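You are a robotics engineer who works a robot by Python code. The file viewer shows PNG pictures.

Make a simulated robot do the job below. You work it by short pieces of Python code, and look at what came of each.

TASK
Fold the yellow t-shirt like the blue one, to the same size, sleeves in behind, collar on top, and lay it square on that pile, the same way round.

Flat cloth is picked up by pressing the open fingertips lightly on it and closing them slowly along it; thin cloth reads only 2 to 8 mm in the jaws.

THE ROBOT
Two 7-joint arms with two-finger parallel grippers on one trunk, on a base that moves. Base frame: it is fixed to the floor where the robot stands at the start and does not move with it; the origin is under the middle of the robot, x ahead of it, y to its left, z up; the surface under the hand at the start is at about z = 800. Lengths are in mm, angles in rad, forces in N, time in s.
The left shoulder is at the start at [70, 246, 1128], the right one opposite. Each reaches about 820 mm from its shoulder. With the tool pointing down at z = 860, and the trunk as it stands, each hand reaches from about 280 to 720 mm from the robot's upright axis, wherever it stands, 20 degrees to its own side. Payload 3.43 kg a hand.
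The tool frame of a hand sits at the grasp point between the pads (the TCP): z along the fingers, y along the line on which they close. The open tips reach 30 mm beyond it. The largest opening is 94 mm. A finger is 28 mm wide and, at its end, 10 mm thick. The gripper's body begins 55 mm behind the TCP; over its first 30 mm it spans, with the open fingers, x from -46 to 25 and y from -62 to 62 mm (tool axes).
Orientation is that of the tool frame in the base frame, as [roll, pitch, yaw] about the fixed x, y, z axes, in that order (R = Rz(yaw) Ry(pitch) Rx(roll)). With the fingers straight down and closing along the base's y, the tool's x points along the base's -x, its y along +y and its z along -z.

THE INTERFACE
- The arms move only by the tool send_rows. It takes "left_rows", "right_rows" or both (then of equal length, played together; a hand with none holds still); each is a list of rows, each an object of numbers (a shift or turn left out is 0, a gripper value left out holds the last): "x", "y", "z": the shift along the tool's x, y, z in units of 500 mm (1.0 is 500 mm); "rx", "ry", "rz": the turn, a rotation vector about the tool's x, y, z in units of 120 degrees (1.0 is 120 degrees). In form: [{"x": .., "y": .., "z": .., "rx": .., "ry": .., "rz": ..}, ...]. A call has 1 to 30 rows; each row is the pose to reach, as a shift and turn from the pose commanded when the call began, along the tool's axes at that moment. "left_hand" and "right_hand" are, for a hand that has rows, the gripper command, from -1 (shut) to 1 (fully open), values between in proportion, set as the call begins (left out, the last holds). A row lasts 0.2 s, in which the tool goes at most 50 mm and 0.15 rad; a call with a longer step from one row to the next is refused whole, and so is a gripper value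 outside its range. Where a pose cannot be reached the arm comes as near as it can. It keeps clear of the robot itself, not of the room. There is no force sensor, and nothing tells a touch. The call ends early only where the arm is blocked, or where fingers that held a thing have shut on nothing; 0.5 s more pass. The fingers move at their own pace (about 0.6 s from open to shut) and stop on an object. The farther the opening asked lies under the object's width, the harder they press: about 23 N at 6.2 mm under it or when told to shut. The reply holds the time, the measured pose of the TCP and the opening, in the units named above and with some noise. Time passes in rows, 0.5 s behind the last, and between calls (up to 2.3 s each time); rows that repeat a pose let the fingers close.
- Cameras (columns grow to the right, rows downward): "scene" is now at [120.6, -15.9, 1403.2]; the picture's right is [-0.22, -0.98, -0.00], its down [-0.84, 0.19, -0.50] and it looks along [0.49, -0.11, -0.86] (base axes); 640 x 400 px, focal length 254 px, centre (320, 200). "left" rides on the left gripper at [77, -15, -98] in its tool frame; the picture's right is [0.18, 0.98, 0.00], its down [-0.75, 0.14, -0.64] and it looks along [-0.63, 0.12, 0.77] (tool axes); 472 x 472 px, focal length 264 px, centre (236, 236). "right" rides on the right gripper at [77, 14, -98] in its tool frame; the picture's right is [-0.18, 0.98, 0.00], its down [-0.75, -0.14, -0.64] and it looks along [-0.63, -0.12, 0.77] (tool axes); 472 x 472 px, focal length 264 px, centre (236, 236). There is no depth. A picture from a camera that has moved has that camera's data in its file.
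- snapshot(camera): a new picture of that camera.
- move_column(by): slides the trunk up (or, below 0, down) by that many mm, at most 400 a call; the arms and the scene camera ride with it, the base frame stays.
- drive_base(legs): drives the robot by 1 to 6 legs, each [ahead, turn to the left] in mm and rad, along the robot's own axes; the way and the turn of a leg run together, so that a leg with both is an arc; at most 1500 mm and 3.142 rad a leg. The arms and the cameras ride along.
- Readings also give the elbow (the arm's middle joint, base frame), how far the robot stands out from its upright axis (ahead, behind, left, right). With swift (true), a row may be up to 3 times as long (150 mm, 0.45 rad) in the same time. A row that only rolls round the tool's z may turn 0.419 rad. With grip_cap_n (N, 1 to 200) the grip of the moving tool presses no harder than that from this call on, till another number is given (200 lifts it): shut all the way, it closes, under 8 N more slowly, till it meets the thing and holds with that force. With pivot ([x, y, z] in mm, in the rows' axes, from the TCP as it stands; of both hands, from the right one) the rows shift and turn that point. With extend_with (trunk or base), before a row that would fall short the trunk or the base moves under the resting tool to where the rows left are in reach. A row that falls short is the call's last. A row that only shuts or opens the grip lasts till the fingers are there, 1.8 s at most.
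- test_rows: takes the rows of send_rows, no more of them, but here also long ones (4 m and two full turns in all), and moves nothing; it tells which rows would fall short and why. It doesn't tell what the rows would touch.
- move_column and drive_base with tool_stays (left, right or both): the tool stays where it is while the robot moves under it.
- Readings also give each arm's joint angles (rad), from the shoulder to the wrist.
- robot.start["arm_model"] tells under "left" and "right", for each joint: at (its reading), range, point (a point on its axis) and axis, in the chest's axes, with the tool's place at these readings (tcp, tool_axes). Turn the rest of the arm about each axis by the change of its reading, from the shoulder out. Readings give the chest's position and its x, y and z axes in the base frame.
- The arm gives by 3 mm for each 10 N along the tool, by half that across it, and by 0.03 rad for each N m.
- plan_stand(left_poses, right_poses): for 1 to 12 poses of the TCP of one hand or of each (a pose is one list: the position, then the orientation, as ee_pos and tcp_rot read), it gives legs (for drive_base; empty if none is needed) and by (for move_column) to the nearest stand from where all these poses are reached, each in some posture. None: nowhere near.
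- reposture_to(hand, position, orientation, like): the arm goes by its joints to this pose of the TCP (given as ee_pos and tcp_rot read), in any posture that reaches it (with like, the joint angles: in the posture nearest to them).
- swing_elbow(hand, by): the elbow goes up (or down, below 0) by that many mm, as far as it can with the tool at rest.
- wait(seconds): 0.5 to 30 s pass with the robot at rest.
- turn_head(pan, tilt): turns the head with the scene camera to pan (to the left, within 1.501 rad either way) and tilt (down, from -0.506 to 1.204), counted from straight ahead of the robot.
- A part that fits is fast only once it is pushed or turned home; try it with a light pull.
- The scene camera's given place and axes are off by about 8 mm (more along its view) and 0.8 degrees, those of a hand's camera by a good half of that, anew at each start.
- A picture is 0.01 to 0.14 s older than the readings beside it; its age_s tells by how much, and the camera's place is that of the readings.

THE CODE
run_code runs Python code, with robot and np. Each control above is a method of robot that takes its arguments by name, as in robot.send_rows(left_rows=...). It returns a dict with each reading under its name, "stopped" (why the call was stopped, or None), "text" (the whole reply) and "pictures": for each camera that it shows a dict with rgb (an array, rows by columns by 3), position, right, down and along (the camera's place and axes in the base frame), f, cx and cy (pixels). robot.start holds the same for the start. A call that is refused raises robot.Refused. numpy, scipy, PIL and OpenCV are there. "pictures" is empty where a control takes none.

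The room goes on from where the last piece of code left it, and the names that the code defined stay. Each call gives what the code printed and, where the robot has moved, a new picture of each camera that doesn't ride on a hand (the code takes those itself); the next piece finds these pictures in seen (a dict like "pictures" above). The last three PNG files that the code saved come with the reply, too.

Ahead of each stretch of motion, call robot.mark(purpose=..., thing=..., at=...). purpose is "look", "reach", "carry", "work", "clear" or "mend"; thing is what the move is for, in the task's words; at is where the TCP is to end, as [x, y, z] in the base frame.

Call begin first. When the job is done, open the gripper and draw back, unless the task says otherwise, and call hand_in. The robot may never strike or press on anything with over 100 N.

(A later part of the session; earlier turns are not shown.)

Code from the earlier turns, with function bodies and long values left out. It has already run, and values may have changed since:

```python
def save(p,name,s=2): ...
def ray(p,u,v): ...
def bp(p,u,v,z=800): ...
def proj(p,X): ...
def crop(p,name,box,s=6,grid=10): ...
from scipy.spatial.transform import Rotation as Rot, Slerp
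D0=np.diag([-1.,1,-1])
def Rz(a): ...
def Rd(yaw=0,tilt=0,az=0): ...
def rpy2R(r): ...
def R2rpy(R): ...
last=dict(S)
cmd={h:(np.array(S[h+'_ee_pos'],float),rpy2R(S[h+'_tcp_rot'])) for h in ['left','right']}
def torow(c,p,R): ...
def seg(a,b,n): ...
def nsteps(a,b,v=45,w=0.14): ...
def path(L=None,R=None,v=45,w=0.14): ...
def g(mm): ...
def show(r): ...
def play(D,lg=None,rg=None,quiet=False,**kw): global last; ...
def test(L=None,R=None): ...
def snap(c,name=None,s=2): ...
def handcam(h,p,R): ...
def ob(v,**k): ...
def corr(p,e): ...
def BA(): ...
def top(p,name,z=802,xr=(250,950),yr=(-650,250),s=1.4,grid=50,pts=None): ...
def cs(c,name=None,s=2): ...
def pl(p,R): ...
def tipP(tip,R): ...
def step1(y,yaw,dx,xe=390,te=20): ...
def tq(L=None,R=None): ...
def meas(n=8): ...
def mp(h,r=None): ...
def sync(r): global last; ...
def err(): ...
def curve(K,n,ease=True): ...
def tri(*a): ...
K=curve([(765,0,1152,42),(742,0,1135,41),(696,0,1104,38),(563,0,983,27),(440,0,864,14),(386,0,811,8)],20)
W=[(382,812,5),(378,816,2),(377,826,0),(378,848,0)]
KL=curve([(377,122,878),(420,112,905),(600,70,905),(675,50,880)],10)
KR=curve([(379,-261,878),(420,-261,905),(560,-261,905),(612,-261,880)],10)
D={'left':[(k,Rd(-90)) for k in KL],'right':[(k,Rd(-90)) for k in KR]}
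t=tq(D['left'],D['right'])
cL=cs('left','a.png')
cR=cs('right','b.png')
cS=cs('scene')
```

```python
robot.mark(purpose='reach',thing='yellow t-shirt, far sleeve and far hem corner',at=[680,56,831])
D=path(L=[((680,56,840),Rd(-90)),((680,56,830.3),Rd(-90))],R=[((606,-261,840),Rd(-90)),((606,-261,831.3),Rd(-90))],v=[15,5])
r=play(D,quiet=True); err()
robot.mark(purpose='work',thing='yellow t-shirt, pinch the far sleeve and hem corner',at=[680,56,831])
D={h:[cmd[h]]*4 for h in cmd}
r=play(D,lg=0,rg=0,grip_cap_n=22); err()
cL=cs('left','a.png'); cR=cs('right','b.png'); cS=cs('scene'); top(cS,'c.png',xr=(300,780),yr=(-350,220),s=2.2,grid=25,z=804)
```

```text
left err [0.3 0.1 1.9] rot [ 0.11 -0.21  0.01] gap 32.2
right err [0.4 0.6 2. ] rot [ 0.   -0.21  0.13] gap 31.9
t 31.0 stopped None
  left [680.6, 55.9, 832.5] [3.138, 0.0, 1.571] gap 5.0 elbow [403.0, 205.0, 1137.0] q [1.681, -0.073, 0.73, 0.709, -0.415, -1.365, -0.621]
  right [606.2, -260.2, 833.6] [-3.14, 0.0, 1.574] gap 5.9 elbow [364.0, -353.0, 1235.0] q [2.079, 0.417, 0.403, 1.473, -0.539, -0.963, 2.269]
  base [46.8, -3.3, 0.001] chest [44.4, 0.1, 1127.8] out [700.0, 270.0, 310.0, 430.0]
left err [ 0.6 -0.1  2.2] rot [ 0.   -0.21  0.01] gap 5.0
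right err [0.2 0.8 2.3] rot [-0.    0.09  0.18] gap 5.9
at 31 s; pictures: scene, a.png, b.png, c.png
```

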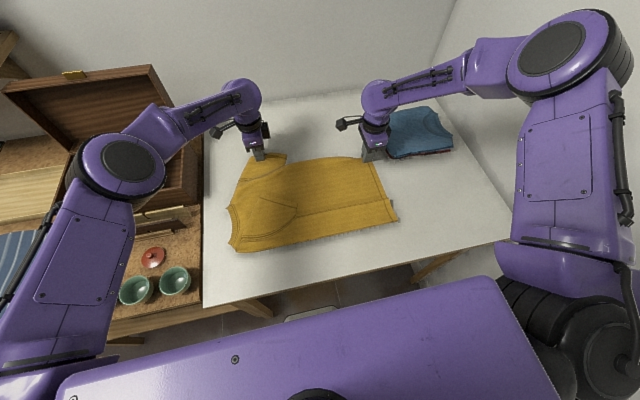

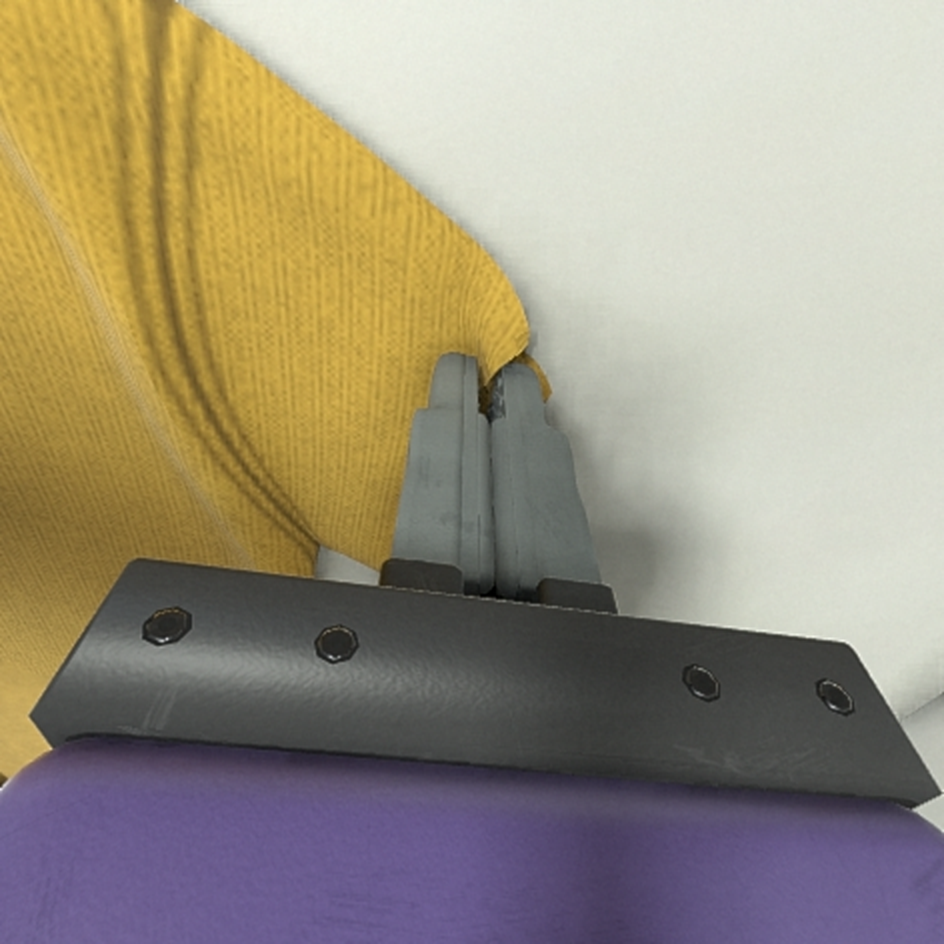

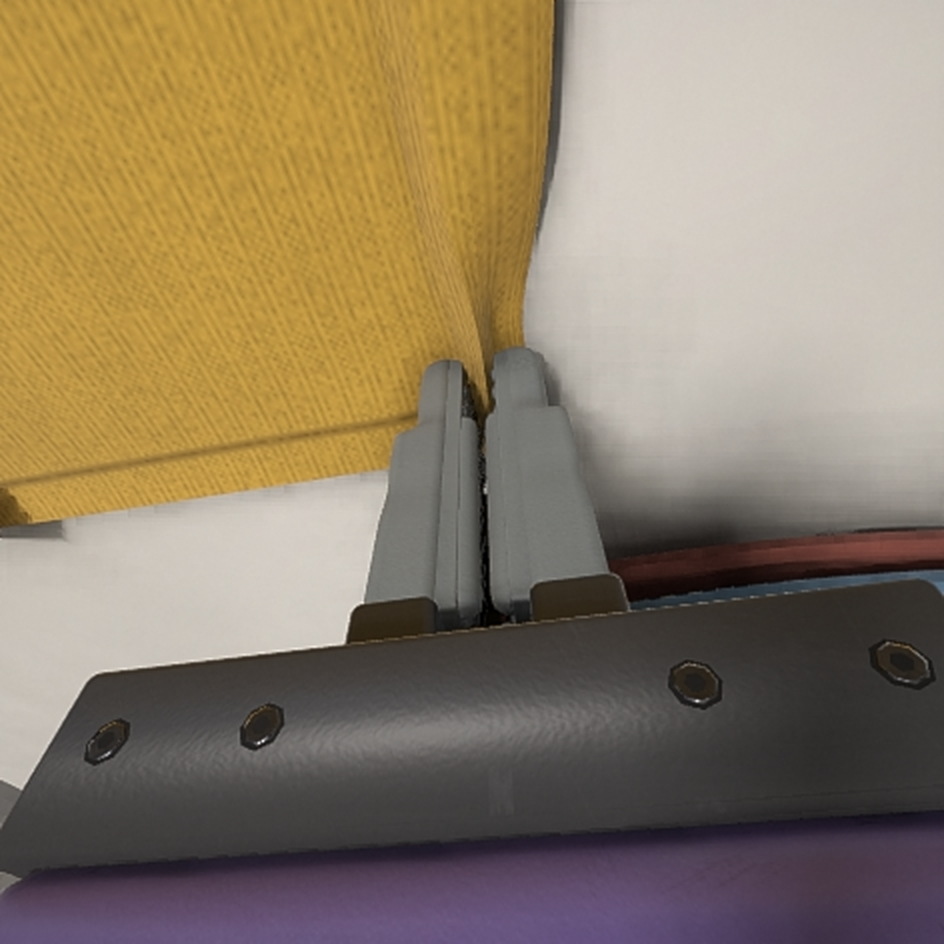

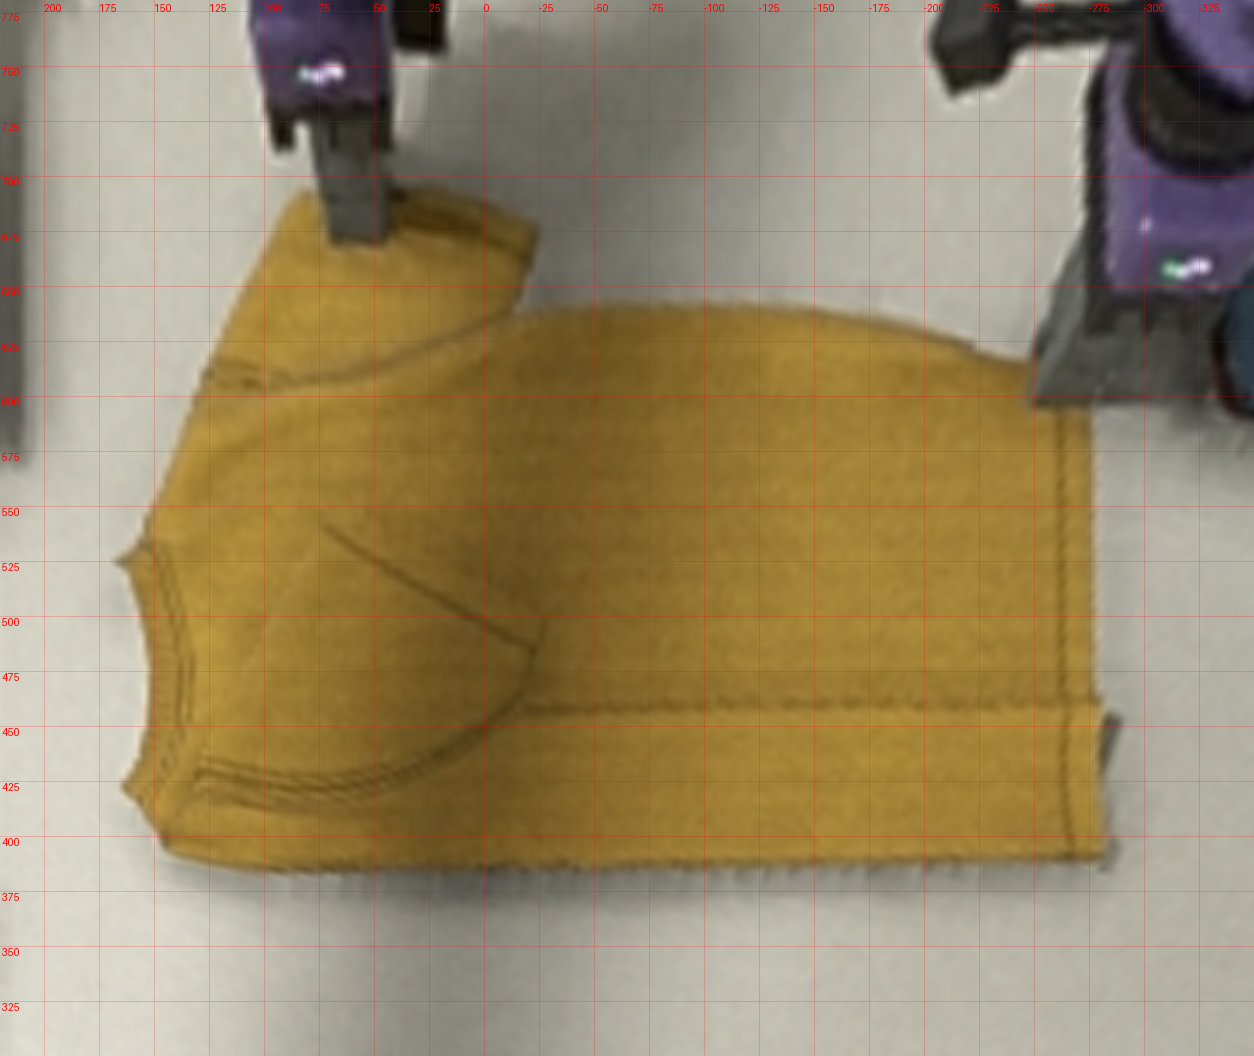

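```python
n=14
tt=np.arange(1,n+1)/n; tt=0.5*tt+0.5*(0.5-0.5*np.cos(np.pi*tt))
def arc(x0,x1,z0,z1,hh,t): 
    a=np.pi*t; return (x0+x1)/2+(x0-x1)/2*np.cos(a), z0+(z1-z0)*t+hh*np.sin(a)
DL=[];DR=[]
for t in tt:
    x,z=arc(680,459,802,822,88,t); DL.append(tipP((x,56,z),Rd(-90,40*t)))
    x,z=arc(606,538,803,819,28,t); DR.append(tipP((x,-261,z),Rd(-90,42*t)))
D={'left':DL,'right':DR}
print([round(np.linalg.norm(a[0]+30*a[1][:,2]-b[0]-30*b[1][:,2]),1) for a,b in zip(DL,DR)])
t=tq(D['left'],D['right']); print(t)
if t.startswith('every'):
    robot.mark(purpose='work',thing='yellow t-shirt, fold the second side and sleeve in',at=list(D['left'][-1][0]))
    r=play(D); err()
cL=cs('left','a.png'); cR=cs('right','b.png'); cS=cs('scene'); top(cS,'c.png',xr=(300,780),yr=(-350,220),s=2.2,grid=25,z=808)
```

```text
[np.float64(325.4), np.float64(325.2), np.float64(324.7), np.float64(324.1), np.float64(323.4), np.float64(322.9), np.float64(322.8), np.float64(323.3), np.float64(324.2), np.float64(325.2), np.float64(326.0), np.float64(326.5), np.float64(326.7), np.float64(326.7)]
every row is in reach
t 35.5 stopped None
  left [440.7, 55.8, 845.5] [2.447, -0.002, 1.567] gap 2.8 elbow [366.0, 230.0, 1275.0] q [2.18, 0.01, 0.696, 2.307, -1.97, -1.216, 1.309]
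  right [518.3, -261.0, 841.2] [2.405, -0.004, 1.573] gap 4.7 elbow [340.0, -234.0, 1313.0] q [2.363, -0.049, -0.065, 2.3, -0.316, 0.787, 1.499]
  base [46.8, -3.3, 0.001] chest [45.4, -0.4, 1127.5] out [500.0, 270.0, 310.0, 310.0]
left err [ 0.98 -0.2   0.52] rot [ 0.11  0.2  -0.22] gap 2.8
right err [ 0.37  0.   -0.09] rot [ 0.23 -0.2   0.13] gap 4.7
at 35 s; pictures: scene, a.png, b.png, c.png
```

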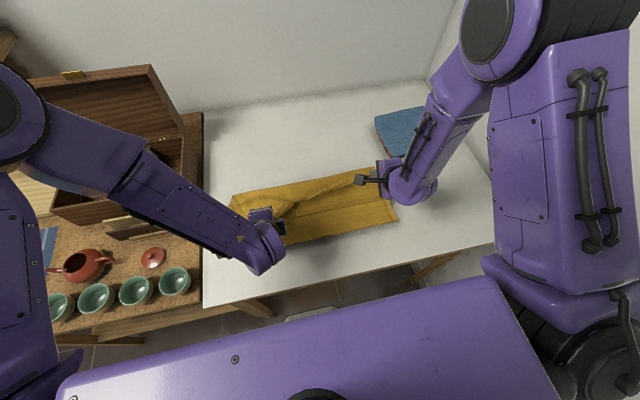

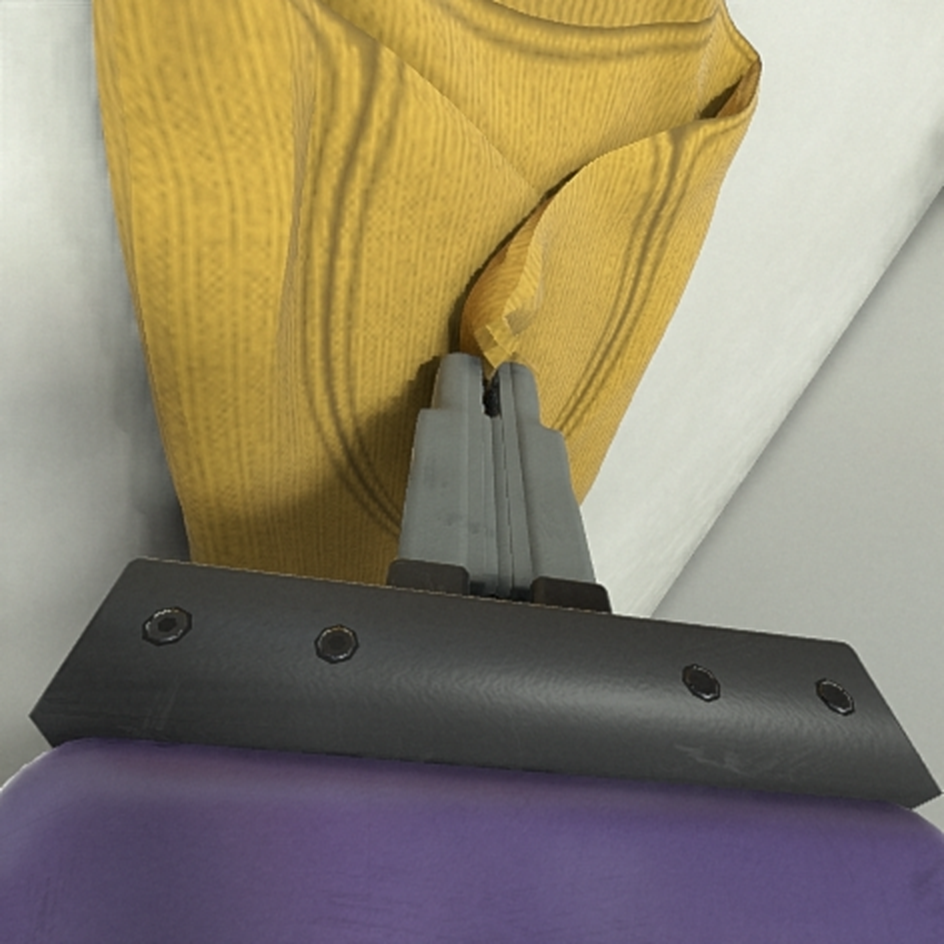

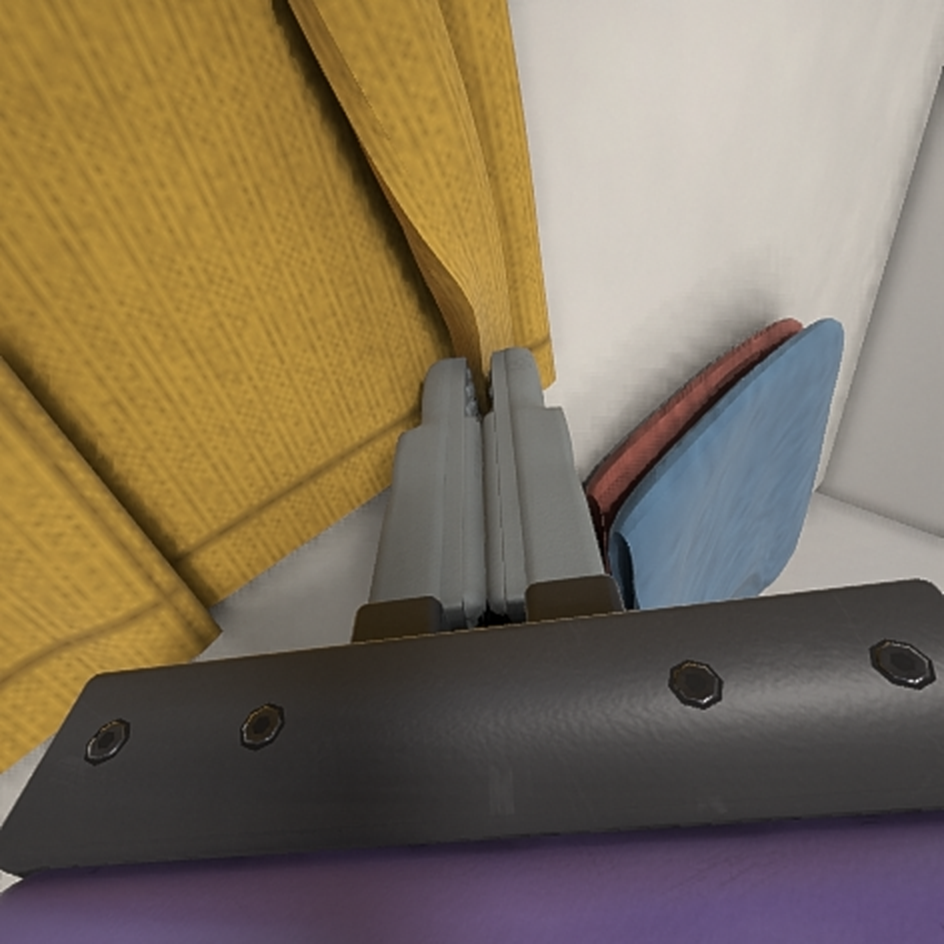

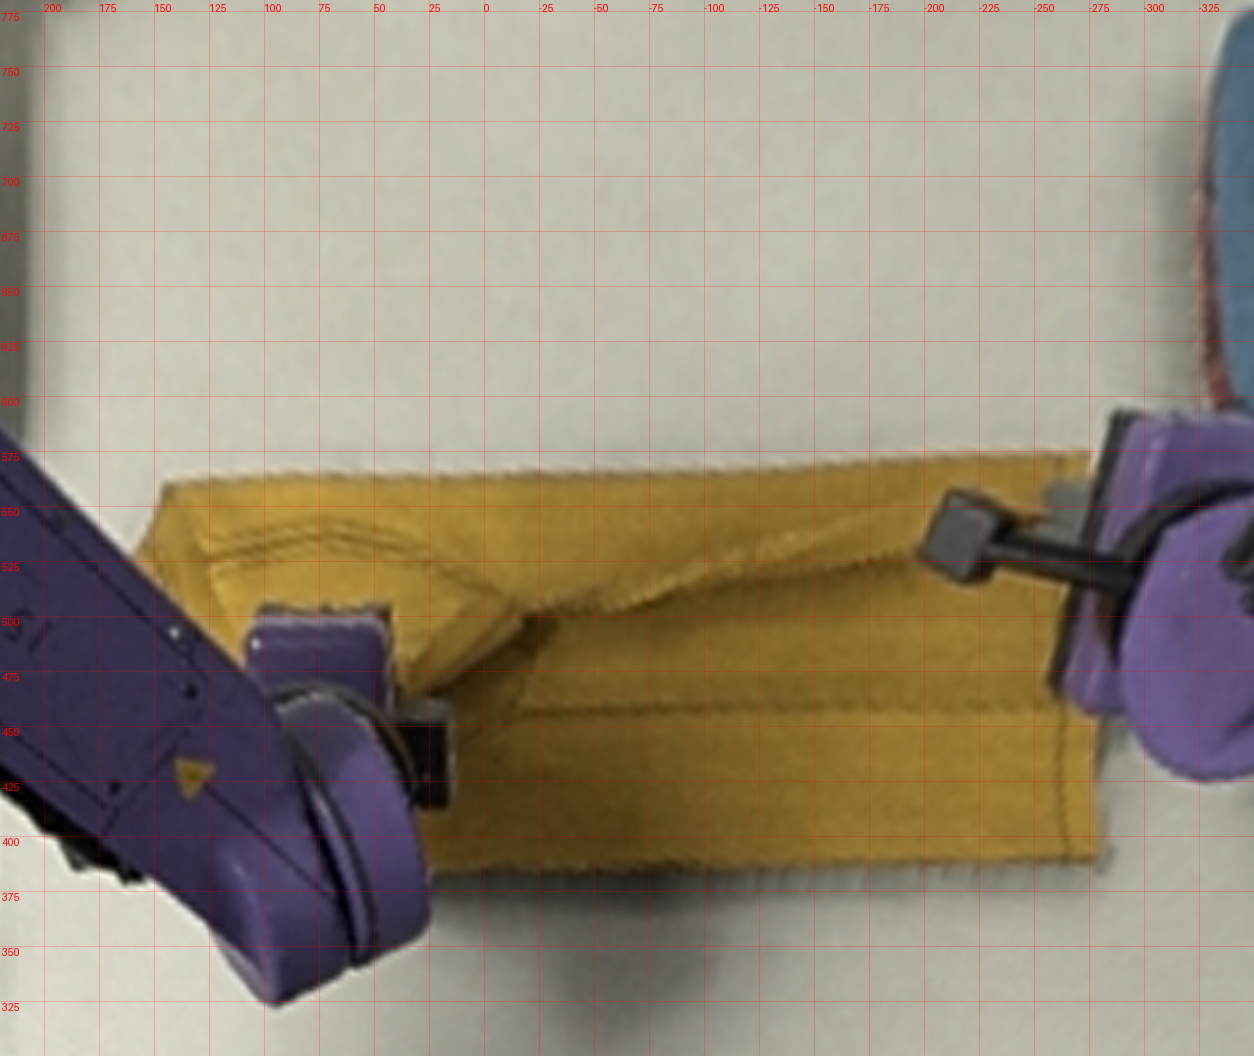

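```python
def basepose(r=None):
    r=r or last; c=np.array(r['chest position']); ax=np.array(r['chest axes'])
    return c[0],c[1],np.degrees(np.arctan2(ax[0][1],ax[0][0]))
def emu(W,b,dz=0):
    "poses wanted with the base at b -> the same arm poses with the base where it is now"
    n=basepose(); M=Rz(n[2]-b[2])
    return [(M@(np.asarray(p)-[b[0],b[1],dz])+[n[0],n[1],0],M@R) for p,R in W]
def Ry_(a): return Rot.from_euler('y',a,degrees=True).as_matrix()
def Rh(yaw,t,lean=0):
    "t>0: fingertips point to -y; lean>0: wrist leans to +x"
    return Rd(0,t,-90)@D0@Ry_(lean)@Rz(yaw)@D0
def hemfold(x,yaw,lean,te=25):
    W=[tipP((x,-258,870),Rh(yaw,0,lean)),tipP((x,-258,805),Rh(yaw,0,lean))]
    for t in [.15,.3,.45,.6,.75,.9,1]:
        y,z=arc(-258,122,805,828,130,t); W.append(tipP((x,y,z),Rh(yaw,te*t,lean)))
    return W
print(basepose())
for b in [(45,0,0),(45,0,-10),(45,0,-15),(45,0,-20),(85,0,-10),(85,0,-15)]:
  for lean in [0,6]:
    L=[((470,30,920),Rd(-110,15)),((560,-100,930),Rd(-150))]+emu(hemfold(548,180,lean),b)
    R=[((490,-265,900),Rd(-70,20)),((430,-270,910),Rd(-30))]+emu(hemfold(408,0,-lean),b)
    print('Lfar',b,lean,tq(L,R))
```

```text
(np.float64(45.4), np.float64(-0.4), np.float64(0.0))
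Lfar (45, 0, 0) 0 left hand would fall short: row 3, 4, 5, 6 (row 3: joint 2 at its end (1 is at the shoulder); short by 85.0 mm and 0.279 rad
Lfar (45, 0, 0) 6 left hand would fall short: row 3, 4, 5, 6 (row 3: joint 2 at its end (1 is at the shoulder); short by 89.0 mm and 0.297 rad
Lfar (45, 0, -10) 0 left hand would fall short: row 3, 4 (row 3: joint 2 at its end (1 is at the shoulder); short by 14.0 mm and 0.07 rad | right hand would fall short: row 10, 11 (row 10: the arm would meet the robot's body; short by 57.0 mm and 0.052 rad
Lfar (45, 0, -10) 6 left hand would fall short: row 3, 4, 5 (row 3: joint 2 at its end (1 is at the shoulder); short by 22.0 mm and 0.087 rad | right hand would fall short: row 10, 11 (row 10: the arm would meet the robot's body; short by 46.0 mm and 0.052 rad
Lfar (45, 0, -15) 0 right hand would fall short: row 9, 10, 11 (row 9: the arm would meet the robot's body; short by 10.0 mm and 0.0 rad
Lfar (45, 0, -15) 6 left hand would fall short: row 4 (row 4: the arm would meet the robot's body; short by 37.0 mm and 0.0 rad | right hand would fall short: row 9, 10, 11 (row 9: the arm would meet the robot's body; short by 9.0 mm and 0.0 rad
Lfar (45, 0, -20) 0 right hand would fall short: row 9, 10, 11 (row 9: the arm would meet the robot's body; short by 41.0 mm and 0.035 rad
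Lfar (45, 0, -20) 6 right hand would fall short: row 9, 10, 11 (row 9: the arm would meet the robot's body; short by 40.0 mm and 0.035 rad
Lfar (85, 0, -10) 0 left hand would fall short: row 4 (row 4: the arm would meet the robot's body; short by 16.0 mm and 0.0 rad | right hand would fall short: row 10, 11 (row 10: the arm would meet the robot's body; short by 46.0 mm and 0.052 rad
Lfar (85, 0, -10) 6 left hand would fall short: row 3, 4 (row 3: joint 2 at its end (1 is at the shoulder); short by 5.0 mm and 0.017 rad | right hand would fall short: row 10, 11 (row 10: the arm would meet the robot's body; short by 46.0 mm and 0.052 rad
Lfar (85, 0, -15) 0 right hand would fall short: row 9, 10, 11 (row 9: the arm would meet the robot's body; short by 10.0 mm and 0.0 rad
Lfar (85, 0, -15) 6 right hand would fall short: row 9, 10, 11 (row 9: the arm would meet the robot's body; short by 10.0 mm and 0.0 rad
at 35 s; pictures: scene
```

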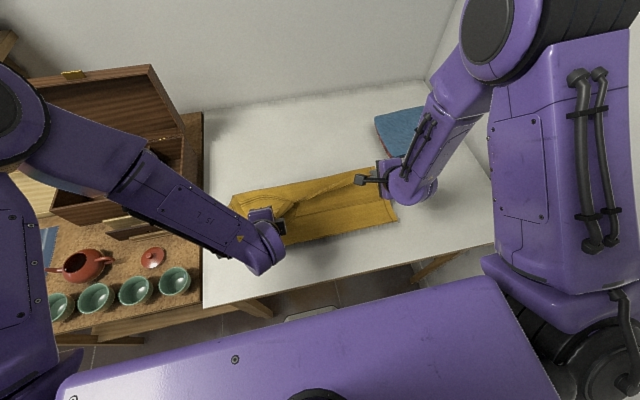

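```python
robot.mark(purpose='clear',thing='yellow t-shirt, second side fold',at=[430,50,900])
WL=[(455,825,40),(447,829,38),(437,836,34),(430,852,27),(432,875,20)]
WR=[(534,822,42),(526,825,40),(514,830,36),(500,846,29),(485,872,22)]
D={'left':[tipP((x,56,z),Rd(-90,a)) for x,z,a in WL],'right':[tipP((x,-261,z),Rd(-90,a)) for x,z,a in WR]}
t=tq(D['left'],D['right']); print(t)
if t.startswith('every'):
    r=play(D,lg=22,rg=22); err()
cL=cs('left','a.png'); cR=cs('right','b.png'); cS=cs('scene'); top(cS,'c.png',xr=(300,780),yr=(-350,220),s=2.2,grid=25,z=808)
```

```text
every row is in reach
t 37.0 stopped None
  left [423.0, 55.5, 903.1] [2.794, 0.0, 1.569] gap 21.7 elbow [330.0, 293.0, 1318.0] q [2.368, 0.236, 0.813, 2.3, -1.389, -0.946, 0.597]
  right [474.0, -261.3, 899.3] [2.759, 0.0, 1.576] gap 21.7 elbow [260.0, -259.0, 1380.0] q [2.723, 0.04, -0.044, 2.372, -0.173, 0.037, 1.66]
  base [46.8, -3.3, 0.001] chest [45.9, -0.1, 1127.4] out [460.0, 270.0, 370.0, 310.0]
left err [ 1.26 -0.5  -0.09] rot [ 0.    0.08 -0.1 ] gap 21.7
right err [ 0.24 -0.3  -0.52] rot [-0.    0.08  0.3 ] gap 21.7
at 37 s; pictures: scene, a.png, b.png, c.png
```

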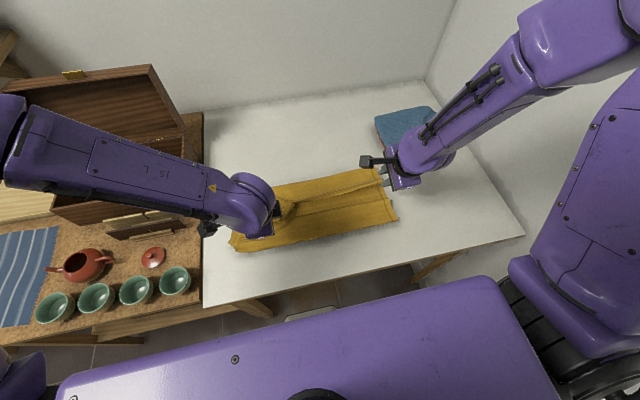

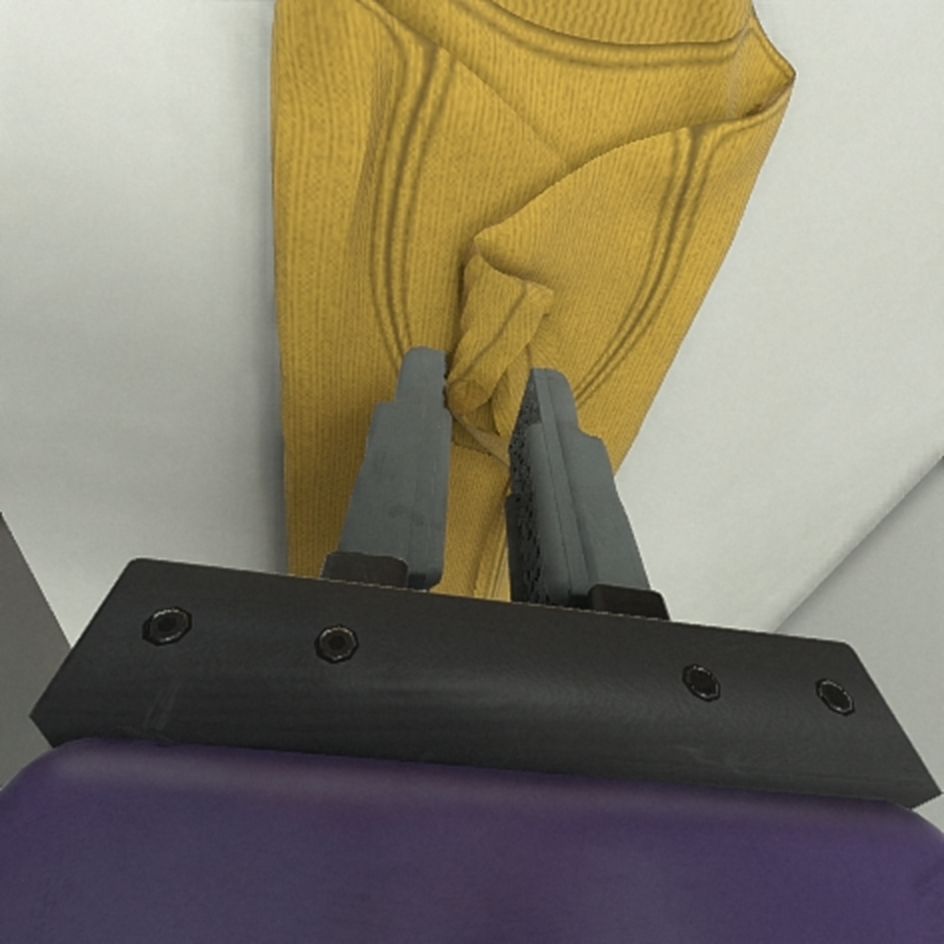

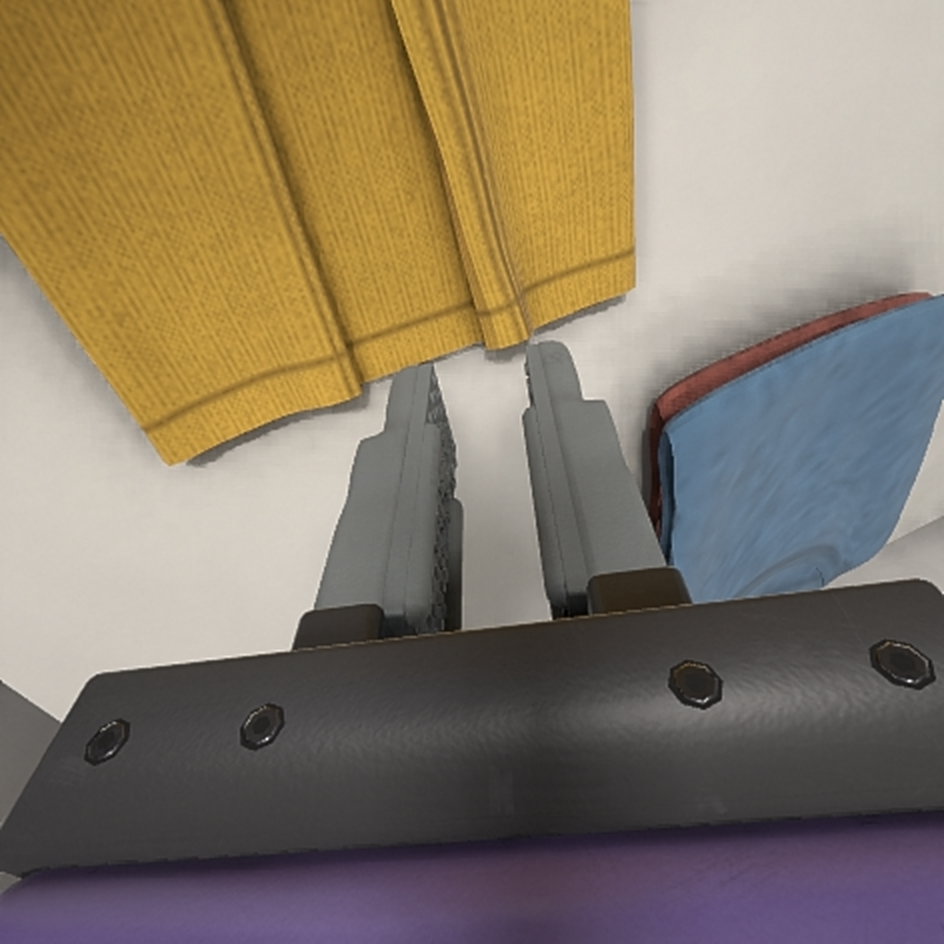

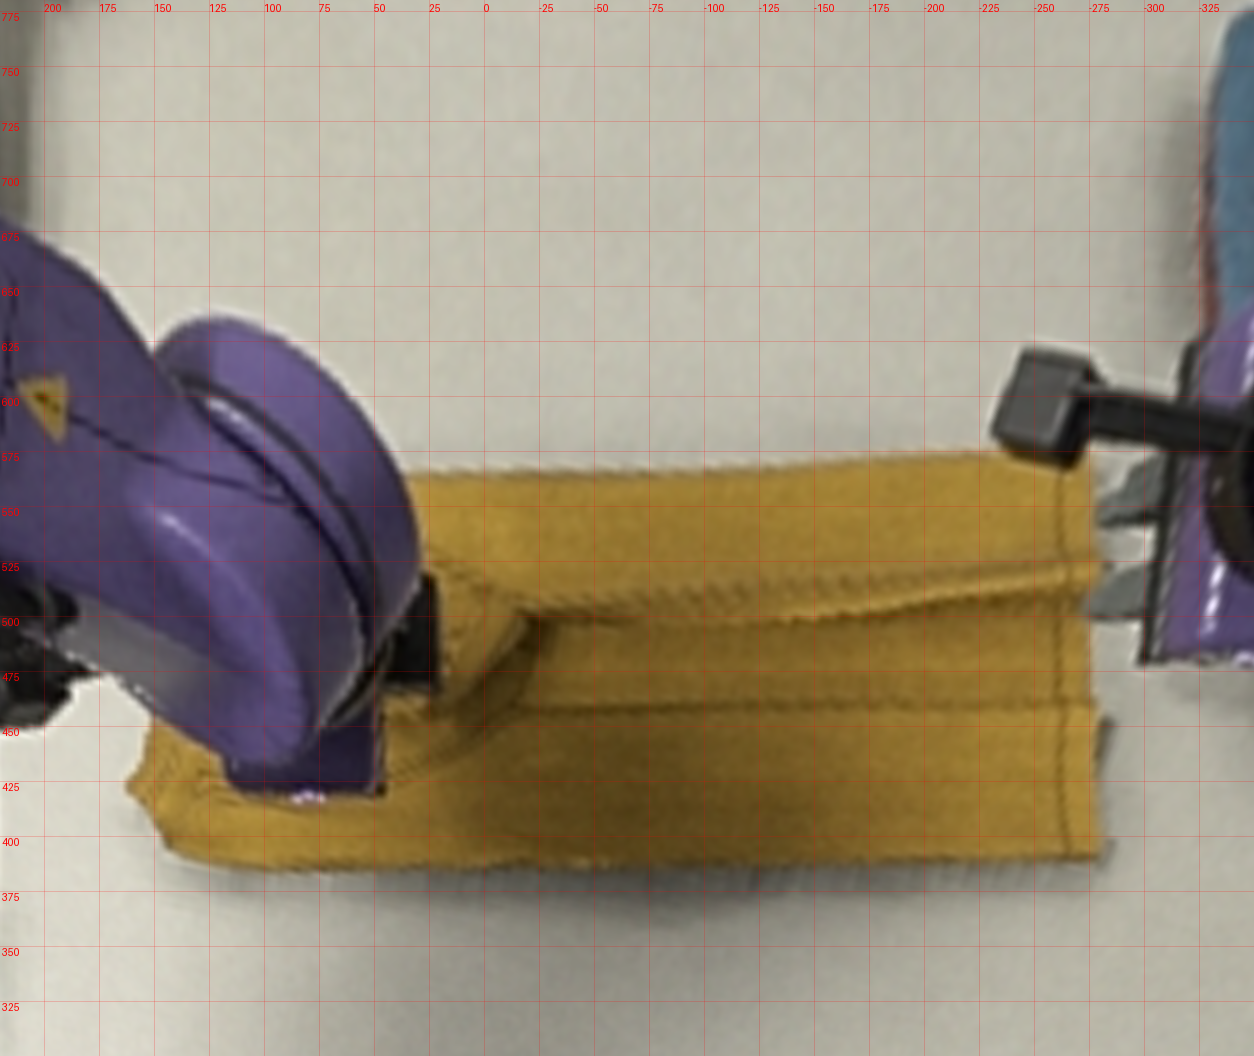

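```python
L5=cL; R5=cR; S5=cS
crop(cL,'a.png',(190,80,330,250),7)
top(cL,'b.png',xr=(360,600),yr=(-60,190),s=4,grid=10,z=818)
top(cR,'c.png',xr=(360,600),yr=(-310,-130),s=4,grid=10,z=808)
```

```text
at 37 s; pictures: a.png, b.png, c.png
```

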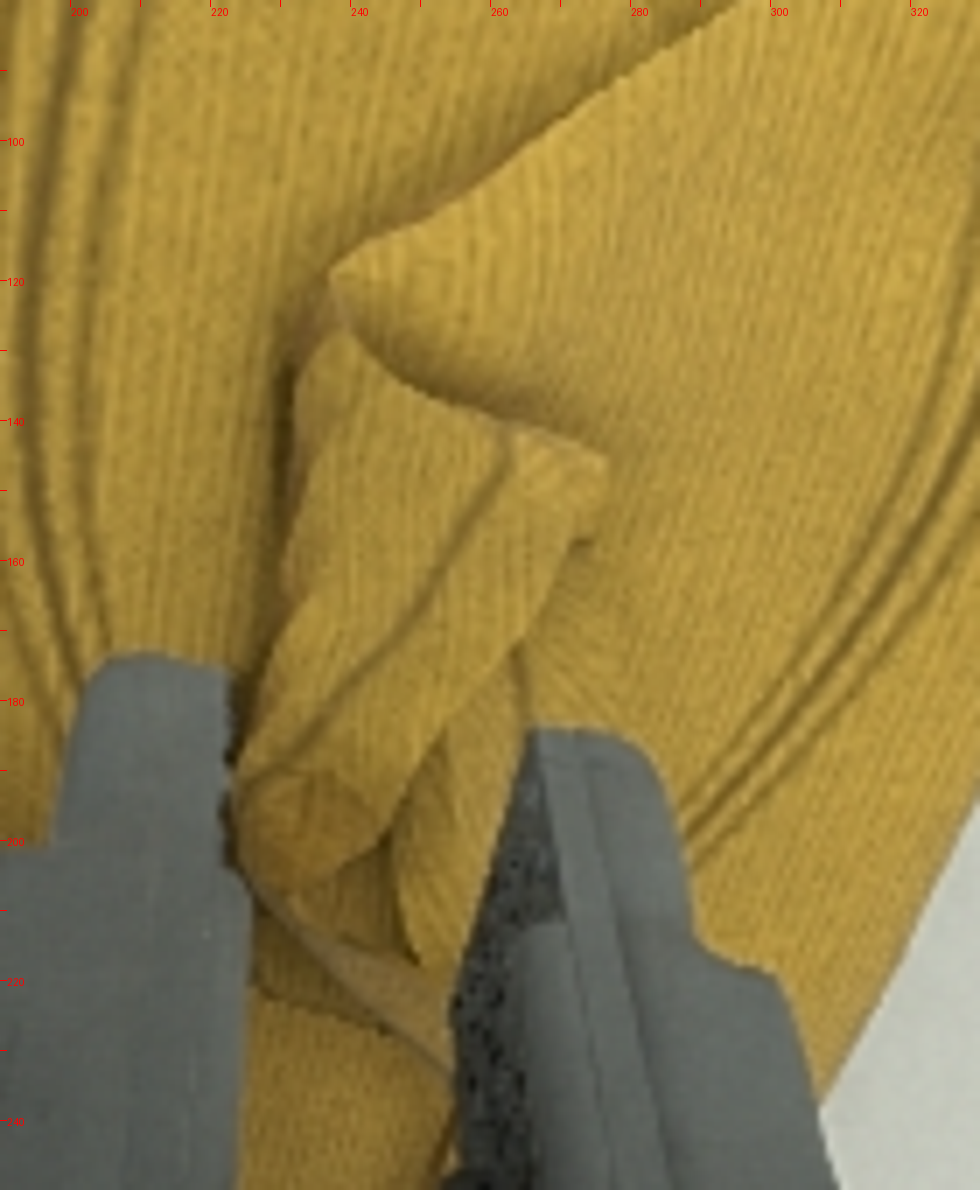

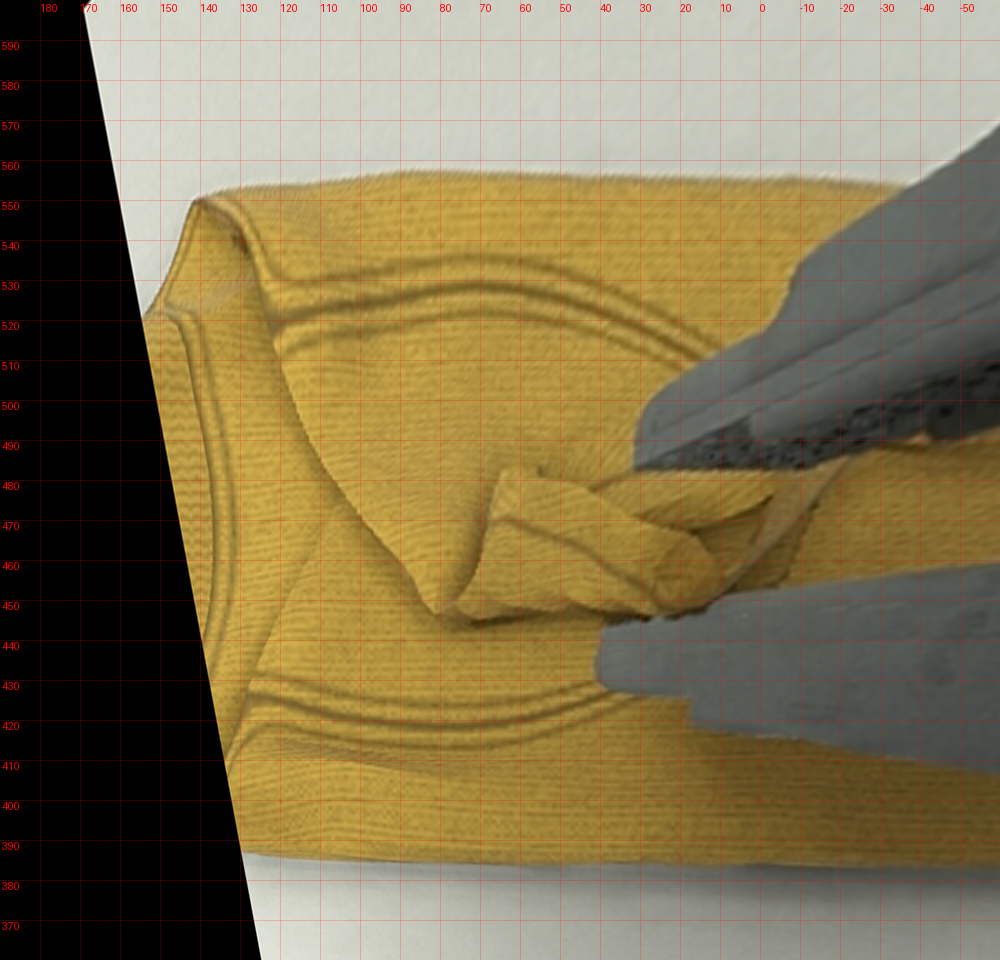

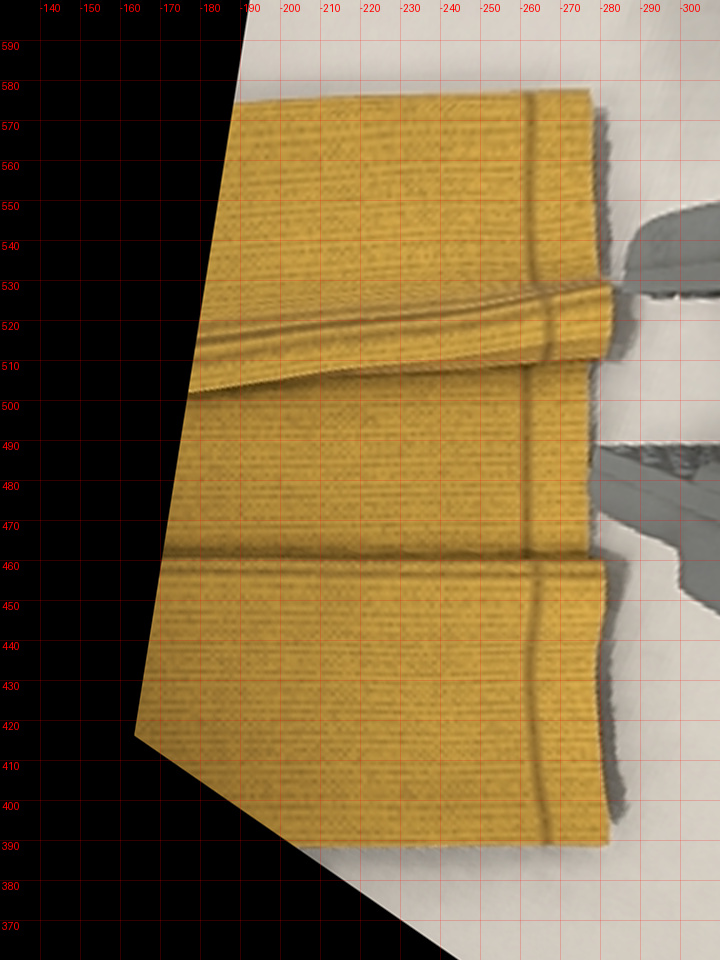

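```python
robot.mark(purpose='mend',thing='yellow t-shirt, turned-back sleeve tip',at=[500,48,872])
D=path(L=[tipP((475,51,866),Rd(-90,12)),tipP((503,48,842),Rd(-90,5))],v=22)
r=play(D,lg=0,quiet=True); err()
cL=cs('left'); L6=cL
crop(cL,'a.png',(60,40,330,300),4); top(cL,'b.png',xr=(360,600),yr=(-60,190),s=4,grid=10,z=818)
```

```text
left err [ 0.31 -0.2  -0.59] rot [-0.   -0.02 -0.1 ] gap 0.0
right err [-0.16 -0.3  -0.12] rot [-0.    0.02  0.3 ] gap 21.7
at 39 s; pictures: scene, a.png, b.png
```

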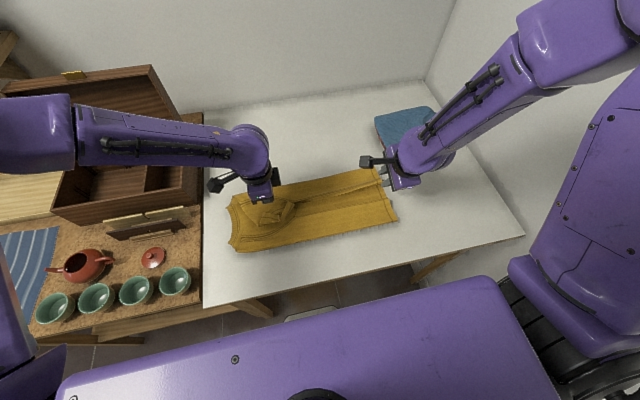

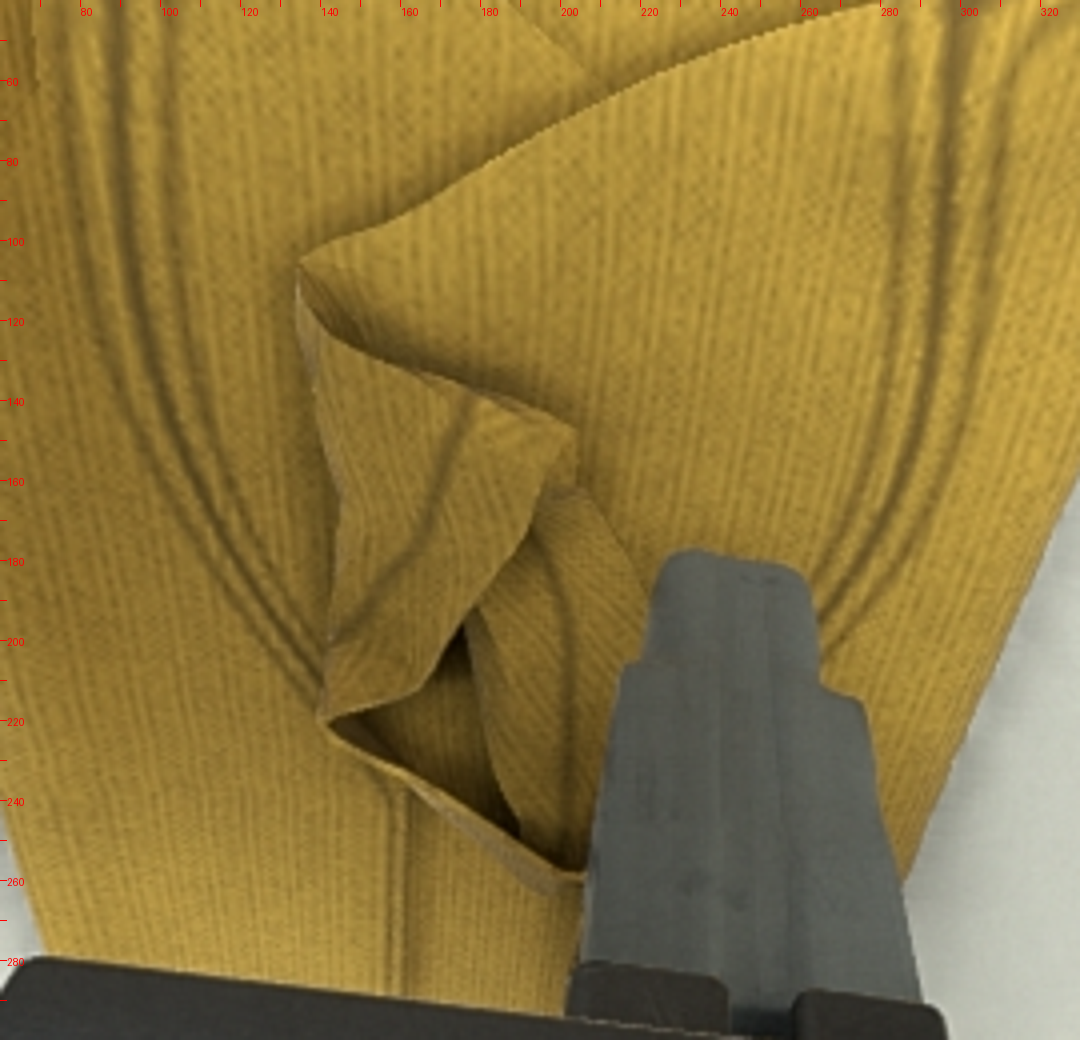

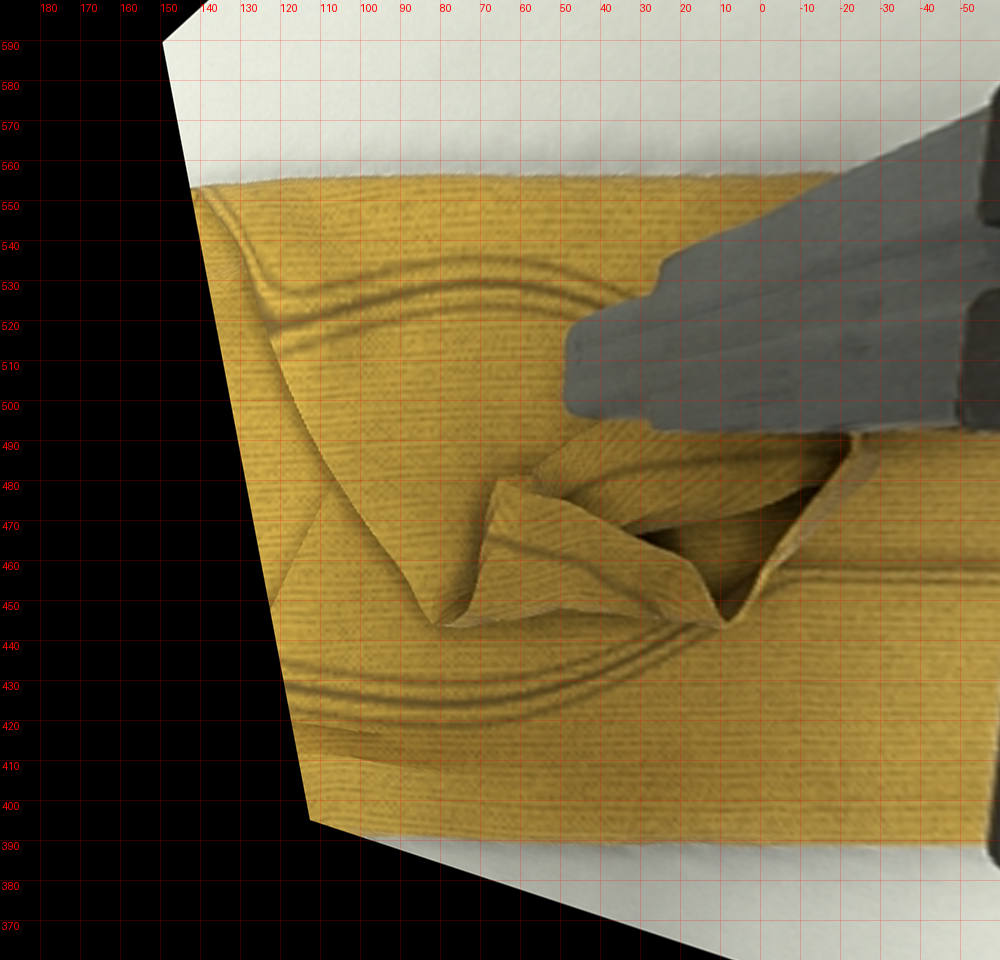

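```python
print('tail tip',tri((L5,276.5,145.3),(L6,204,147)))
print('fold corner',tri((L5,237,118.5),(L6,134,106)))
print('stitch end',tri((L5,262.5,140.5),(L6,178.5,138.5)))
print('stitch end2',tri((L5,224,192.5),(L6,142,201)))
print('kink',tri((L5,224.5,204),(L6,140,220)))
print('opening',tri((L5,246,199),(L6,177,193)))
print('opening2',tri((L5,264,171),(L6,193,172)))
cS=cs('scene'); S6=cS
top(cS,'c.png',xr=(300,680),yr=(-350,220),s=2.2,grid=25,z=812)
crop(cS,'a.png',(215,170,335,260),10)
```

```text
tail tip (array([480.3,  66.2, 820.5]), [[0.1, -0.6], [-0.1, 0.8]])
fold corner (array([444.5,  82.8, 822.6]), [[-0.0, 0.1], [0.0, -0.2]])
stitch end (array([466.4,  70. , 823. ]), [[0.0, -0.4], [-0.0, 0.5]])
stitch end2 (array([445.7,  26.1, 820.4]), [[-0.0, -0.1], [-0.0, 0.1]])
kink (array([445.4,  18.2, 827.4]), [[0.3, 1.8], [-0.1, -2.2]])
opening (array([466. ,  25.8, 818.3]), [[0.5, -8.2], [-1.7, 10.3]])
opening2 (array([475.5,  47.5, 820.1]), [[0.2, -3.4], [-0.5, 4.4]])
at 39 s; pictures: c.png, a.png
```

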